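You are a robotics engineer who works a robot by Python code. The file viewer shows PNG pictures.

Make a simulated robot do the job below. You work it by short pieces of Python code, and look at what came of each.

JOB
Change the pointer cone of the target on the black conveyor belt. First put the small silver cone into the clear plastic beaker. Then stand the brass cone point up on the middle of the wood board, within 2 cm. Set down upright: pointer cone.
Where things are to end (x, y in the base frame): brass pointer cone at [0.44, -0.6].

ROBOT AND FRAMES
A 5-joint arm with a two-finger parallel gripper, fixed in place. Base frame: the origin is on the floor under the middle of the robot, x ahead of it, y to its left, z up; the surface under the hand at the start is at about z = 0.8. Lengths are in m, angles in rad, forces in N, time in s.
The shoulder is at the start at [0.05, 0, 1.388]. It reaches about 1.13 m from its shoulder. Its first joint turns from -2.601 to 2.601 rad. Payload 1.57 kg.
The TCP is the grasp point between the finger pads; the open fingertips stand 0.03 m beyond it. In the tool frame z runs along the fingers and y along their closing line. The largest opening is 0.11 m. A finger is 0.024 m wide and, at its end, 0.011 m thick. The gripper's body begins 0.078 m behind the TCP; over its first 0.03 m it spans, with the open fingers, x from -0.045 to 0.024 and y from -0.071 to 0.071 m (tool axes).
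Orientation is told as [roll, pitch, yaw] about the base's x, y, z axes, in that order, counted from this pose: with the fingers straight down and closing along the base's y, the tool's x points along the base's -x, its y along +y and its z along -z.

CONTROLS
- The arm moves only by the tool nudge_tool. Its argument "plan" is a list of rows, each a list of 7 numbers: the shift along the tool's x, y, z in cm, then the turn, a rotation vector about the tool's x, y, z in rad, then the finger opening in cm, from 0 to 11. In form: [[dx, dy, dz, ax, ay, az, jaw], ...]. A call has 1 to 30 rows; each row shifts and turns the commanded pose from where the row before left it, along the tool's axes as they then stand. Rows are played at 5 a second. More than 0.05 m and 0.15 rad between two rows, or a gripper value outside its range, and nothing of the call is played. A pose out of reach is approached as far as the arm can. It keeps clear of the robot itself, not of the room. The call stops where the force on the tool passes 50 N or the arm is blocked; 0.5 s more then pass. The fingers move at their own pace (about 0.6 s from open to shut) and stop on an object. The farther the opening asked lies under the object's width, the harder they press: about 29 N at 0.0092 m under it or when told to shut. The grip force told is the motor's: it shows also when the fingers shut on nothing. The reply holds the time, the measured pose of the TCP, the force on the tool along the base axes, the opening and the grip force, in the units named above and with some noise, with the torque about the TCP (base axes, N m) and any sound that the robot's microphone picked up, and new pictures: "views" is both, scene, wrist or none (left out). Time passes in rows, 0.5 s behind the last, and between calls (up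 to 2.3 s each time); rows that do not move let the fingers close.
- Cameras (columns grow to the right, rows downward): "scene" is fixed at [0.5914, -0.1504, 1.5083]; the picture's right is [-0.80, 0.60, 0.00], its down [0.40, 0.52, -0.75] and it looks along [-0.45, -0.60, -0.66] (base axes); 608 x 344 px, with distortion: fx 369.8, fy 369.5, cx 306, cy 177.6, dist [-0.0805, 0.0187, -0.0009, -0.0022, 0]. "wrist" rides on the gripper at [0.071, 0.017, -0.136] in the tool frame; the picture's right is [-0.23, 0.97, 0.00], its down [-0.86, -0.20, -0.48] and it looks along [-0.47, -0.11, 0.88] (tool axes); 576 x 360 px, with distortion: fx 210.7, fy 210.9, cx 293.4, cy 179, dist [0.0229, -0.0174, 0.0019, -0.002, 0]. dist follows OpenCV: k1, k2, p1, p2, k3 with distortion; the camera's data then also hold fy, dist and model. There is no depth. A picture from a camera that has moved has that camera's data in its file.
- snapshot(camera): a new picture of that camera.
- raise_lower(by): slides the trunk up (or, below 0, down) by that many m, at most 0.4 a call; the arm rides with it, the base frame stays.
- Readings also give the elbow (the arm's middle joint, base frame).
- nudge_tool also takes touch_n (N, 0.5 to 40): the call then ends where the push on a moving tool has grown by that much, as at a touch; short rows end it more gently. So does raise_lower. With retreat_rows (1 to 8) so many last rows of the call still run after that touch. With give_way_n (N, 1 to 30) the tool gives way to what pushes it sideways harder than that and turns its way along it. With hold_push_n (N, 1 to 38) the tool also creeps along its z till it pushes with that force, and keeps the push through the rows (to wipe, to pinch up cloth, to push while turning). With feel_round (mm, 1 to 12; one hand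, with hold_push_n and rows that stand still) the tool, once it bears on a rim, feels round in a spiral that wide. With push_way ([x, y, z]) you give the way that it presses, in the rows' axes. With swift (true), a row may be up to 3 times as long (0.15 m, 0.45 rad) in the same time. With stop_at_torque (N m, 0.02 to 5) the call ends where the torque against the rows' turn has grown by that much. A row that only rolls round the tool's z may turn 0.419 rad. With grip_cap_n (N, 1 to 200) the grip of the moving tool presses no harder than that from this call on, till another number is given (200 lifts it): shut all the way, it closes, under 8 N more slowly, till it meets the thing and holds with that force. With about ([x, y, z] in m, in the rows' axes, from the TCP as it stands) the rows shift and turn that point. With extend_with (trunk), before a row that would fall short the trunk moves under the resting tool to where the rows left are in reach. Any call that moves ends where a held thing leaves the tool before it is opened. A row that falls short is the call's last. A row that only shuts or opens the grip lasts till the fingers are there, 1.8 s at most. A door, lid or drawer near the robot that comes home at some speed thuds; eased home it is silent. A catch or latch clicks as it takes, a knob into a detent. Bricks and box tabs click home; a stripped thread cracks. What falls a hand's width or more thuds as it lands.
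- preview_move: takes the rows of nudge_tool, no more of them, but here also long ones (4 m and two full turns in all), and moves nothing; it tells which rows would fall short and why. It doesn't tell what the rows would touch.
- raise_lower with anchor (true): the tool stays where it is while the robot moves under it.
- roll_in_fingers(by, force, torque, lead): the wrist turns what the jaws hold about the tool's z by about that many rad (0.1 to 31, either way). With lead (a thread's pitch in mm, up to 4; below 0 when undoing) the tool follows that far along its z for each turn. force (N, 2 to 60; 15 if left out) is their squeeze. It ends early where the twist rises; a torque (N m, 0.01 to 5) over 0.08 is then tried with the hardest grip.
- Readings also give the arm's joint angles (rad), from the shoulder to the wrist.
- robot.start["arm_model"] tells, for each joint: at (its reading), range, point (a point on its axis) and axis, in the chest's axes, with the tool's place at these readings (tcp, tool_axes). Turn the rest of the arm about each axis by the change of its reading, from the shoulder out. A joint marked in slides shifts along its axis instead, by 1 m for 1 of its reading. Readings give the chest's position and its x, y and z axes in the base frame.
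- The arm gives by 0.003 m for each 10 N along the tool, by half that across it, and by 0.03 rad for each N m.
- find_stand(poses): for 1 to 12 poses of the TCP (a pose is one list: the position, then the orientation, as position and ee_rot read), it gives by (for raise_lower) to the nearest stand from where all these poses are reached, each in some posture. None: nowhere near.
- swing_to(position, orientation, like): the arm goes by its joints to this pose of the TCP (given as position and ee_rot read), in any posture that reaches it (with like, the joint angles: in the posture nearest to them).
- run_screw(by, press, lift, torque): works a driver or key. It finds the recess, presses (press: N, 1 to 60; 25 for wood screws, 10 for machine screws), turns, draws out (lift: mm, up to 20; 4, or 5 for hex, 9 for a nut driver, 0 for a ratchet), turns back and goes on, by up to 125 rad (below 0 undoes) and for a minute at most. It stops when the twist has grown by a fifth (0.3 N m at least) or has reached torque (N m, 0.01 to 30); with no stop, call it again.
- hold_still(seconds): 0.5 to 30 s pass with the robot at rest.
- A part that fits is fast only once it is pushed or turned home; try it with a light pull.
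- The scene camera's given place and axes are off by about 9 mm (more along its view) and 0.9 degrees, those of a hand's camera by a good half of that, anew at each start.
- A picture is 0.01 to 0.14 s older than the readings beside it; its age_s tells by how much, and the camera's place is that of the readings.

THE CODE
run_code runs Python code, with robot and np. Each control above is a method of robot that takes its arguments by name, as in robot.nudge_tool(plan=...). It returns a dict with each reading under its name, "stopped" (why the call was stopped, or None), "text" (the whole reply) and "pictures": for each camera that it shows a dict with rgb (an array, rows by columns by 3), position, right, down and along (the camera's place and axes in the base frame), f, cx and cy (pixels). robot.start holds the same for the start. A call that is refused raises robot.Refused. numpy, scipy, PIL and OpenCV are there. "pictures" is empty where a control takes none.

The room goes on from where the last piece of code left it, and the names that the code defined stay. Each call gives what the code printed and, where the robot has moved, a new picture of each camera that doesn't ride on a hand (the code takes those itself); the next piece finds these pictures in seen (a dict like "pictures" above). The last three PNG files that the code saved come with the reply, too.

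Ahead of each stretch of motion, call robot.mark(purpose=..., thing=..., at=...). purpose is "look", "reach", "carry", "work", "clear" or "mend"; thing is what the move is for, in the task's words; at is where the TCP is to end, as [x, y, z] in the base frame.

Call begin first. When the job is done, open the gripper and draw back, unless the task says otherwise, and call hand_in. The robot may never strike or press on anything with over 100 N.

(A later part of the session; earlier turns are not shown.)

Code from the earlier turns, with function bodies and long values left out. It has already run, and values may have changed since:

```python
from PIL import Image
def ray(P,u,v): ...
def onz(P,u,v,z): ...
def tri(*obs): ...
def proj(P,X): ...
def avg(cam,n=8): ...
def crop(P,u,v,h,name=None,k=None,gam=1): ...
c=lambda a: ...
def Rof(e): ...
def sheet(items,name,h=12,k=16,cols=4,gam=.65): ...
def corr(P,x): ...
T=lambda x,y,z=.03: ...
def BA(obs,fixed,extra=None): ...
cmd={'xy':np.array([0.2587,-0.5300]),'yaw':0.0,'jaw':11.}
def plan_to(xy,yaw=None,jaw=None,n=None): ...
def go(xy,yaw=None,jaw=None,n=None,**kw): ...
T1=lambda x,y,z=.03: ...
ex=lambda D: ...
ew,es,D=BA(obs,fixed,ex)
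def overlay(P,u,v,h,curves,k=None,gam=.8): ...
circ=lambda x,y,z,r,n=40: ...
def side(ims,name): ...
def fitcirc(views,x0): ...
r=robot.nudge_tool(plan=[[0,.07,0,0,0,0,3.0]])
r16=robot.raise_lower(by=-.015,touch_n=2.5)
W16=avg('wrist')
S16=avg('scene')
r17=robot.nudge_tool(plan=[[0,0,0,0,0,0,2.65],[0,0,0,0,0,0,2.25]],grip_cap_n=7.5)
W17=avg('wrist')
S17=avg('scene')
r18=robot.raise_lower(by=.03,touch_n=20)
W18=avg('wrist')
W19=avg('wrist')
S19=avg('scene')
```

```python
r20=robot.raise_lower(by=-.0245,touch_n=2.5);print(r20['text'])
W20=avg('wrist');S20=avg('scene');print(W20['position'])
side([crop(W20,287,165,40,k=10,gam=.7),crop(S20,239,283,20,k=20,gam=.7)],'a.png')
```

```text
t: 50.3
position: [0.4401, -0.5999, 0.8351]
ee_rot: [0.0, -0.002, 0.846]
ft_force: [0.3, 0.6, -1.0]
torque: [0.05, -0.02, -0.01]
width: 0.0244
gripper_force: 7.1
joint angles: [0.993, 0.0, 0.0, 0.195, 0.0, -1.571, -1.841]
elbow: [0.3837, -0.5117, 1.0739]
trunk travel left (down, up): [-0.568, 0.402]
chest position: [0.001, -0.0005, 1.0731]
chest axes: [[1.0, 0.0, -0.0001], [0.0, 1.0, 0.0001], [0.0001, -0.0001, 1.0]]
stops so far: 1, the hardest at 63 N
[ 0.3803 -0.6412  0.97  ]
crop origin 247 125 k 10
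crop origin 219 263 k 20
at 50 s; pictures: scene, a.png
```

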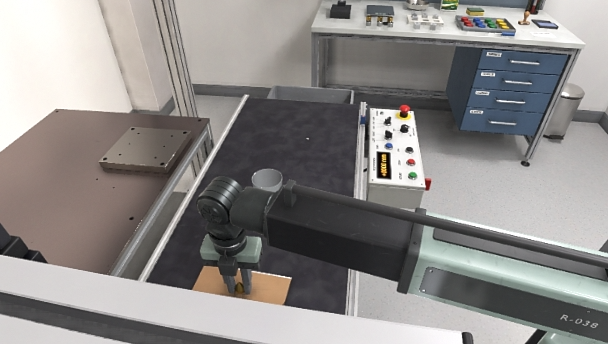

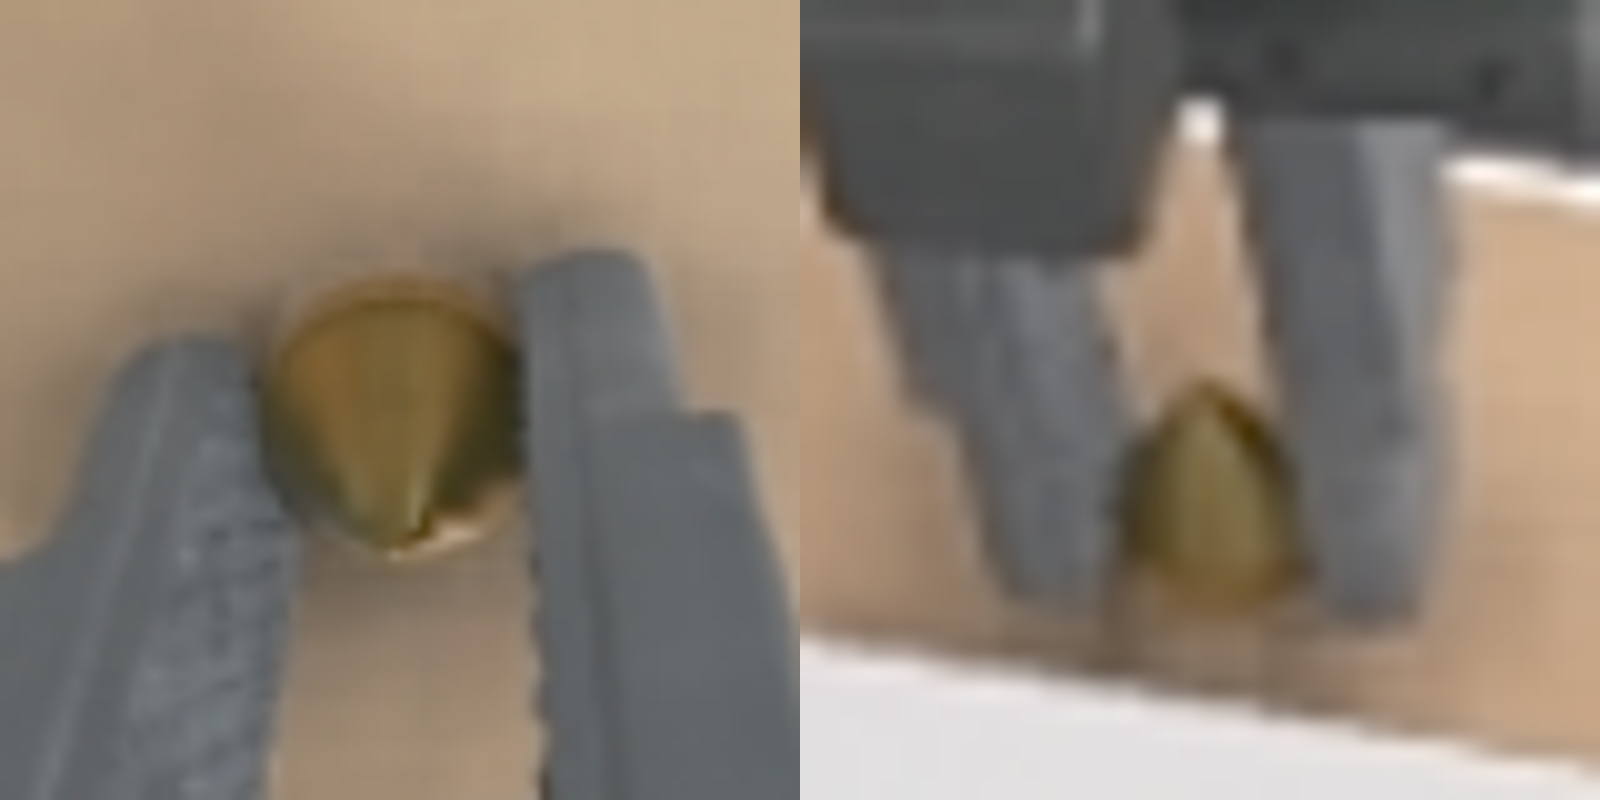

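```python
robot.mark(purpose='clear',thing='brass cone',at=[.44,-.6,.985])
r=robot.nudge_tool(plan=[[0,0,0,0,0,0,2.8],[0,0,0,0,0,0,3.3],[0,0,0,0,0,0,3.8]]);print(r['text'])
assert r['stopped'] is None and r['width']>.032
r21=robot.raise_lower(by=.15);print(r21['text'])
W21=avg('wrist');S21=avg('scene')
Image.fromarray(W21['rgb']).resize((1728,1080),Image.LANCZOS).save('w.png')
cb=[circ(.44,-.6,.804,.02,24),np.array([D[k] for k in('bc1','bc2','bc3','bc4')]),np.array([[.44,-.6,.831]])]
side([overlay(corr(S21,es),245,280,50,cb),overlay(corr(W21,ew),283,125,100,cb)],'m.png')
```

```text
t: 51.0
position: [0.4401, -0.5999, 0.8352]
ee_rot: [0.0, -0.002, 0.846]
ft_force: [0.6, -0.3, 0.2]
mean force: [-0.06, 0.03, -0.16]
torque: [0.01, 0.03, -0.01]
width: 0.0383
gripper_force: 0.0
joint angles: [0.993, 0.0, 0.0, 0.195, 0.0, -1.571, -1.841]
elbow: [0.3837, -0.5117, 1.0739]
joints allow a turn about the tool's z of: [4.712, -1.047]
trunk travel left (down, up): [-0.568, 0.402]
chest position: [0.001, -0.0004, 1.0733]
chest axes: [[1.0, 0.0, 0.0], [0.0, 1.0, 0.0], [0.0, 0.0, 1.0]]
stops so far: 1, the hardest at 63 N
t: 53.3
position: [0.4413, -0.5986, 0.9862]
ee_rot: [0.0, -0.002, 0.846]
ft_force: [0.0, -0.3, -0.3]
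torque: [-0.06, -0.03, 0.01]
width: 0.0383
gripper_force: 0.1
joint angles: [0.993, 0.0, 0.0, 0.195, 0.0, -1.571, -1.841]
elbow: [0.3856, -0.5171, 1.2225]
trunk travel left (down, up): [-0.718, 0.252]
chest position: [-0.0009, -0.0001, 1.2231]
chest axes: [[1.0, 0.0, 0.0], [0.0, 1.0, 0.0], [0.0, 0.0, 1.0]]
stops so far: 1, the hardest at 63 N
crop origin 195 230 k 8
crop origin 183 25 k 4
at 53 s; pictures: scene, w.png, m.png
```

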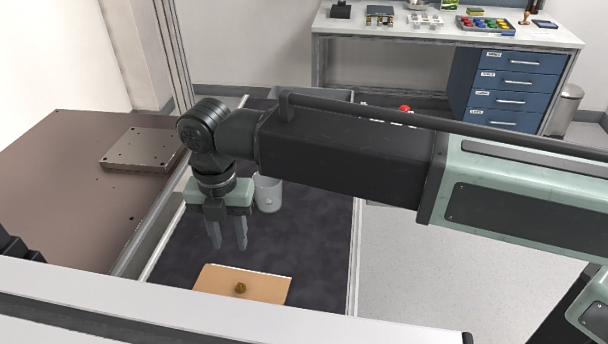

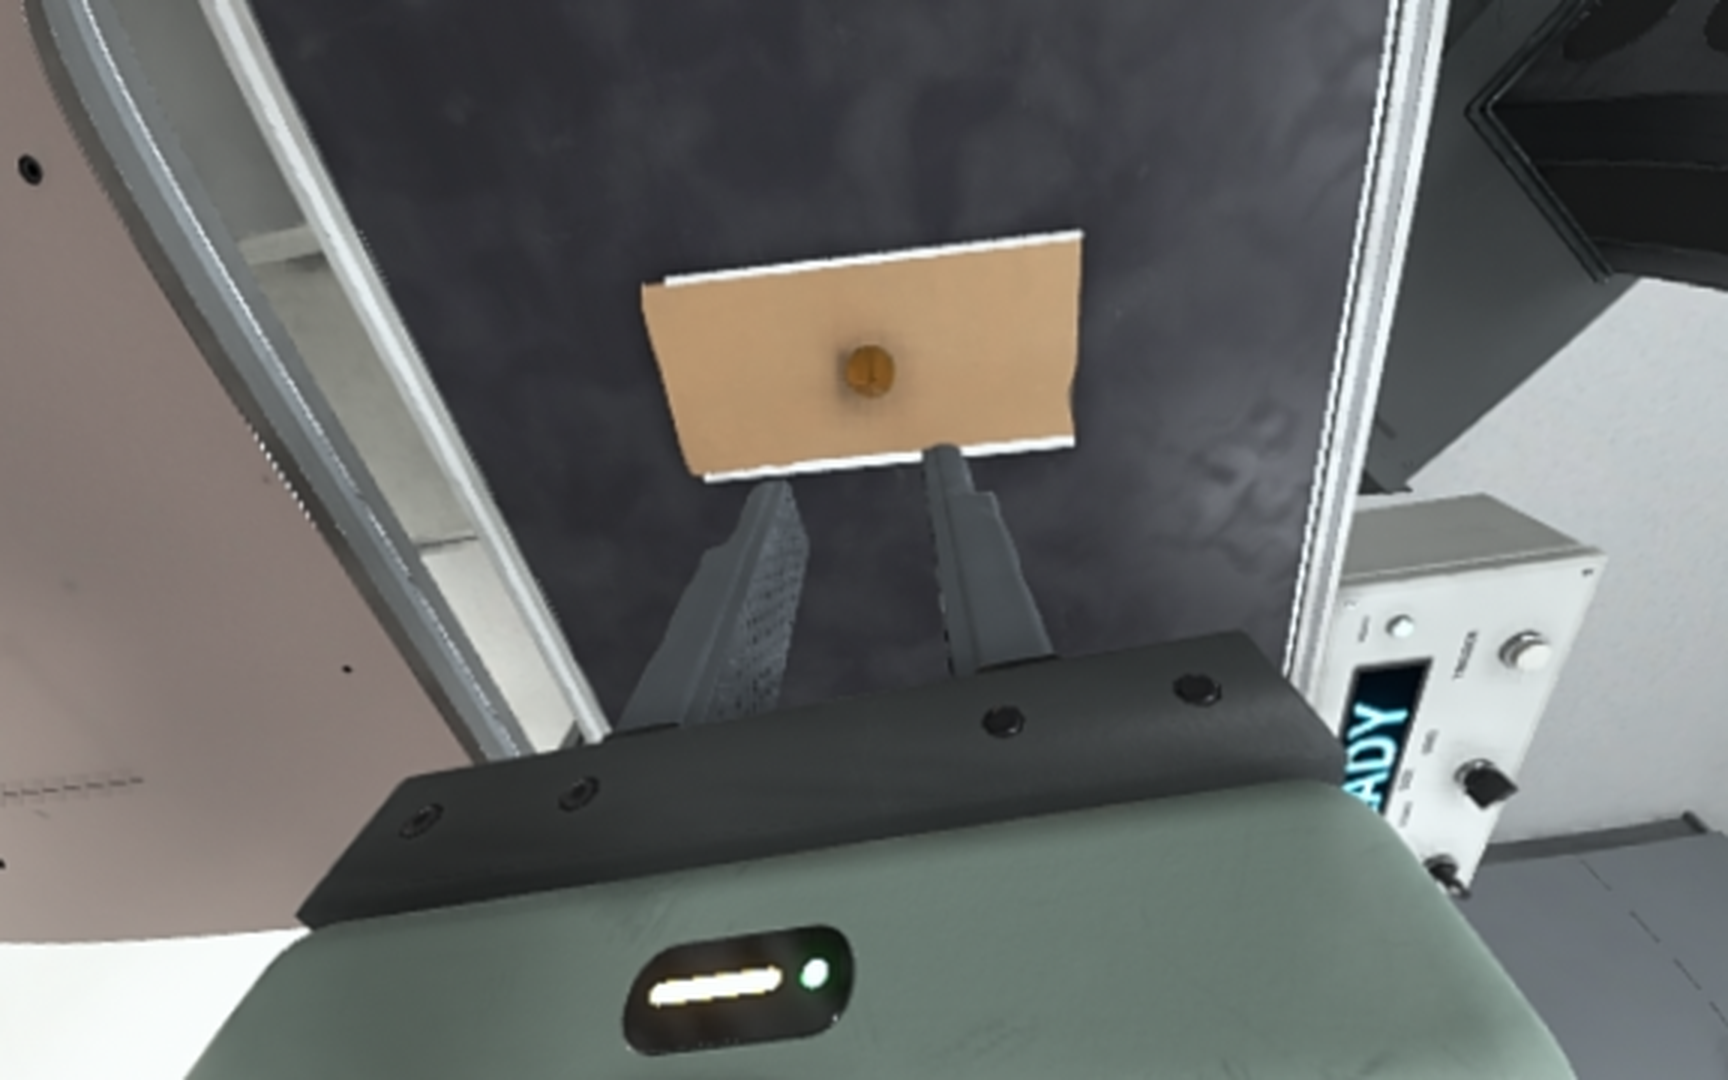

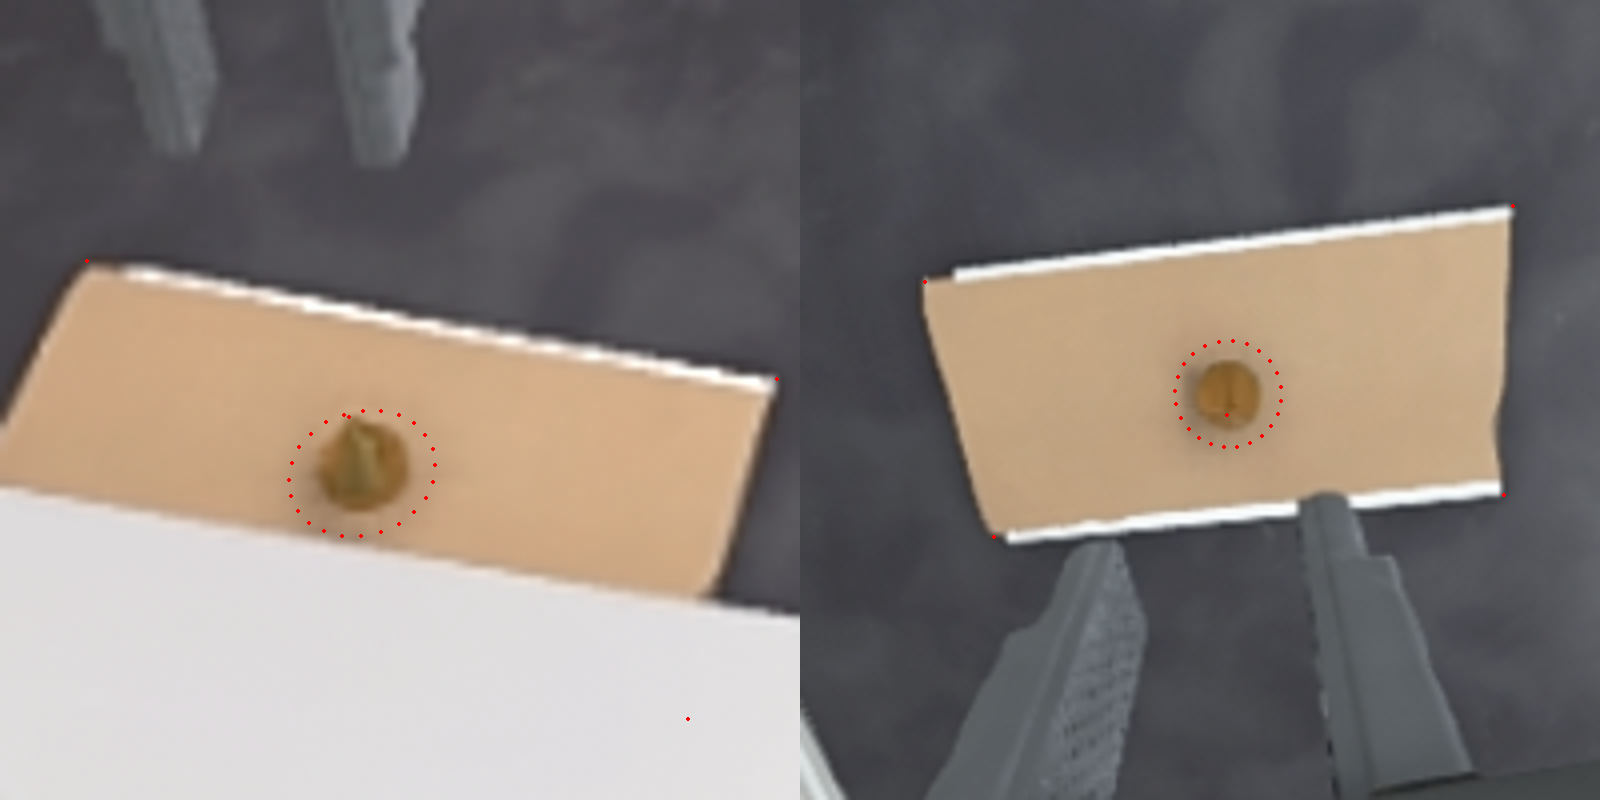

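Request:
hand_in()

```text
Handed in.
```

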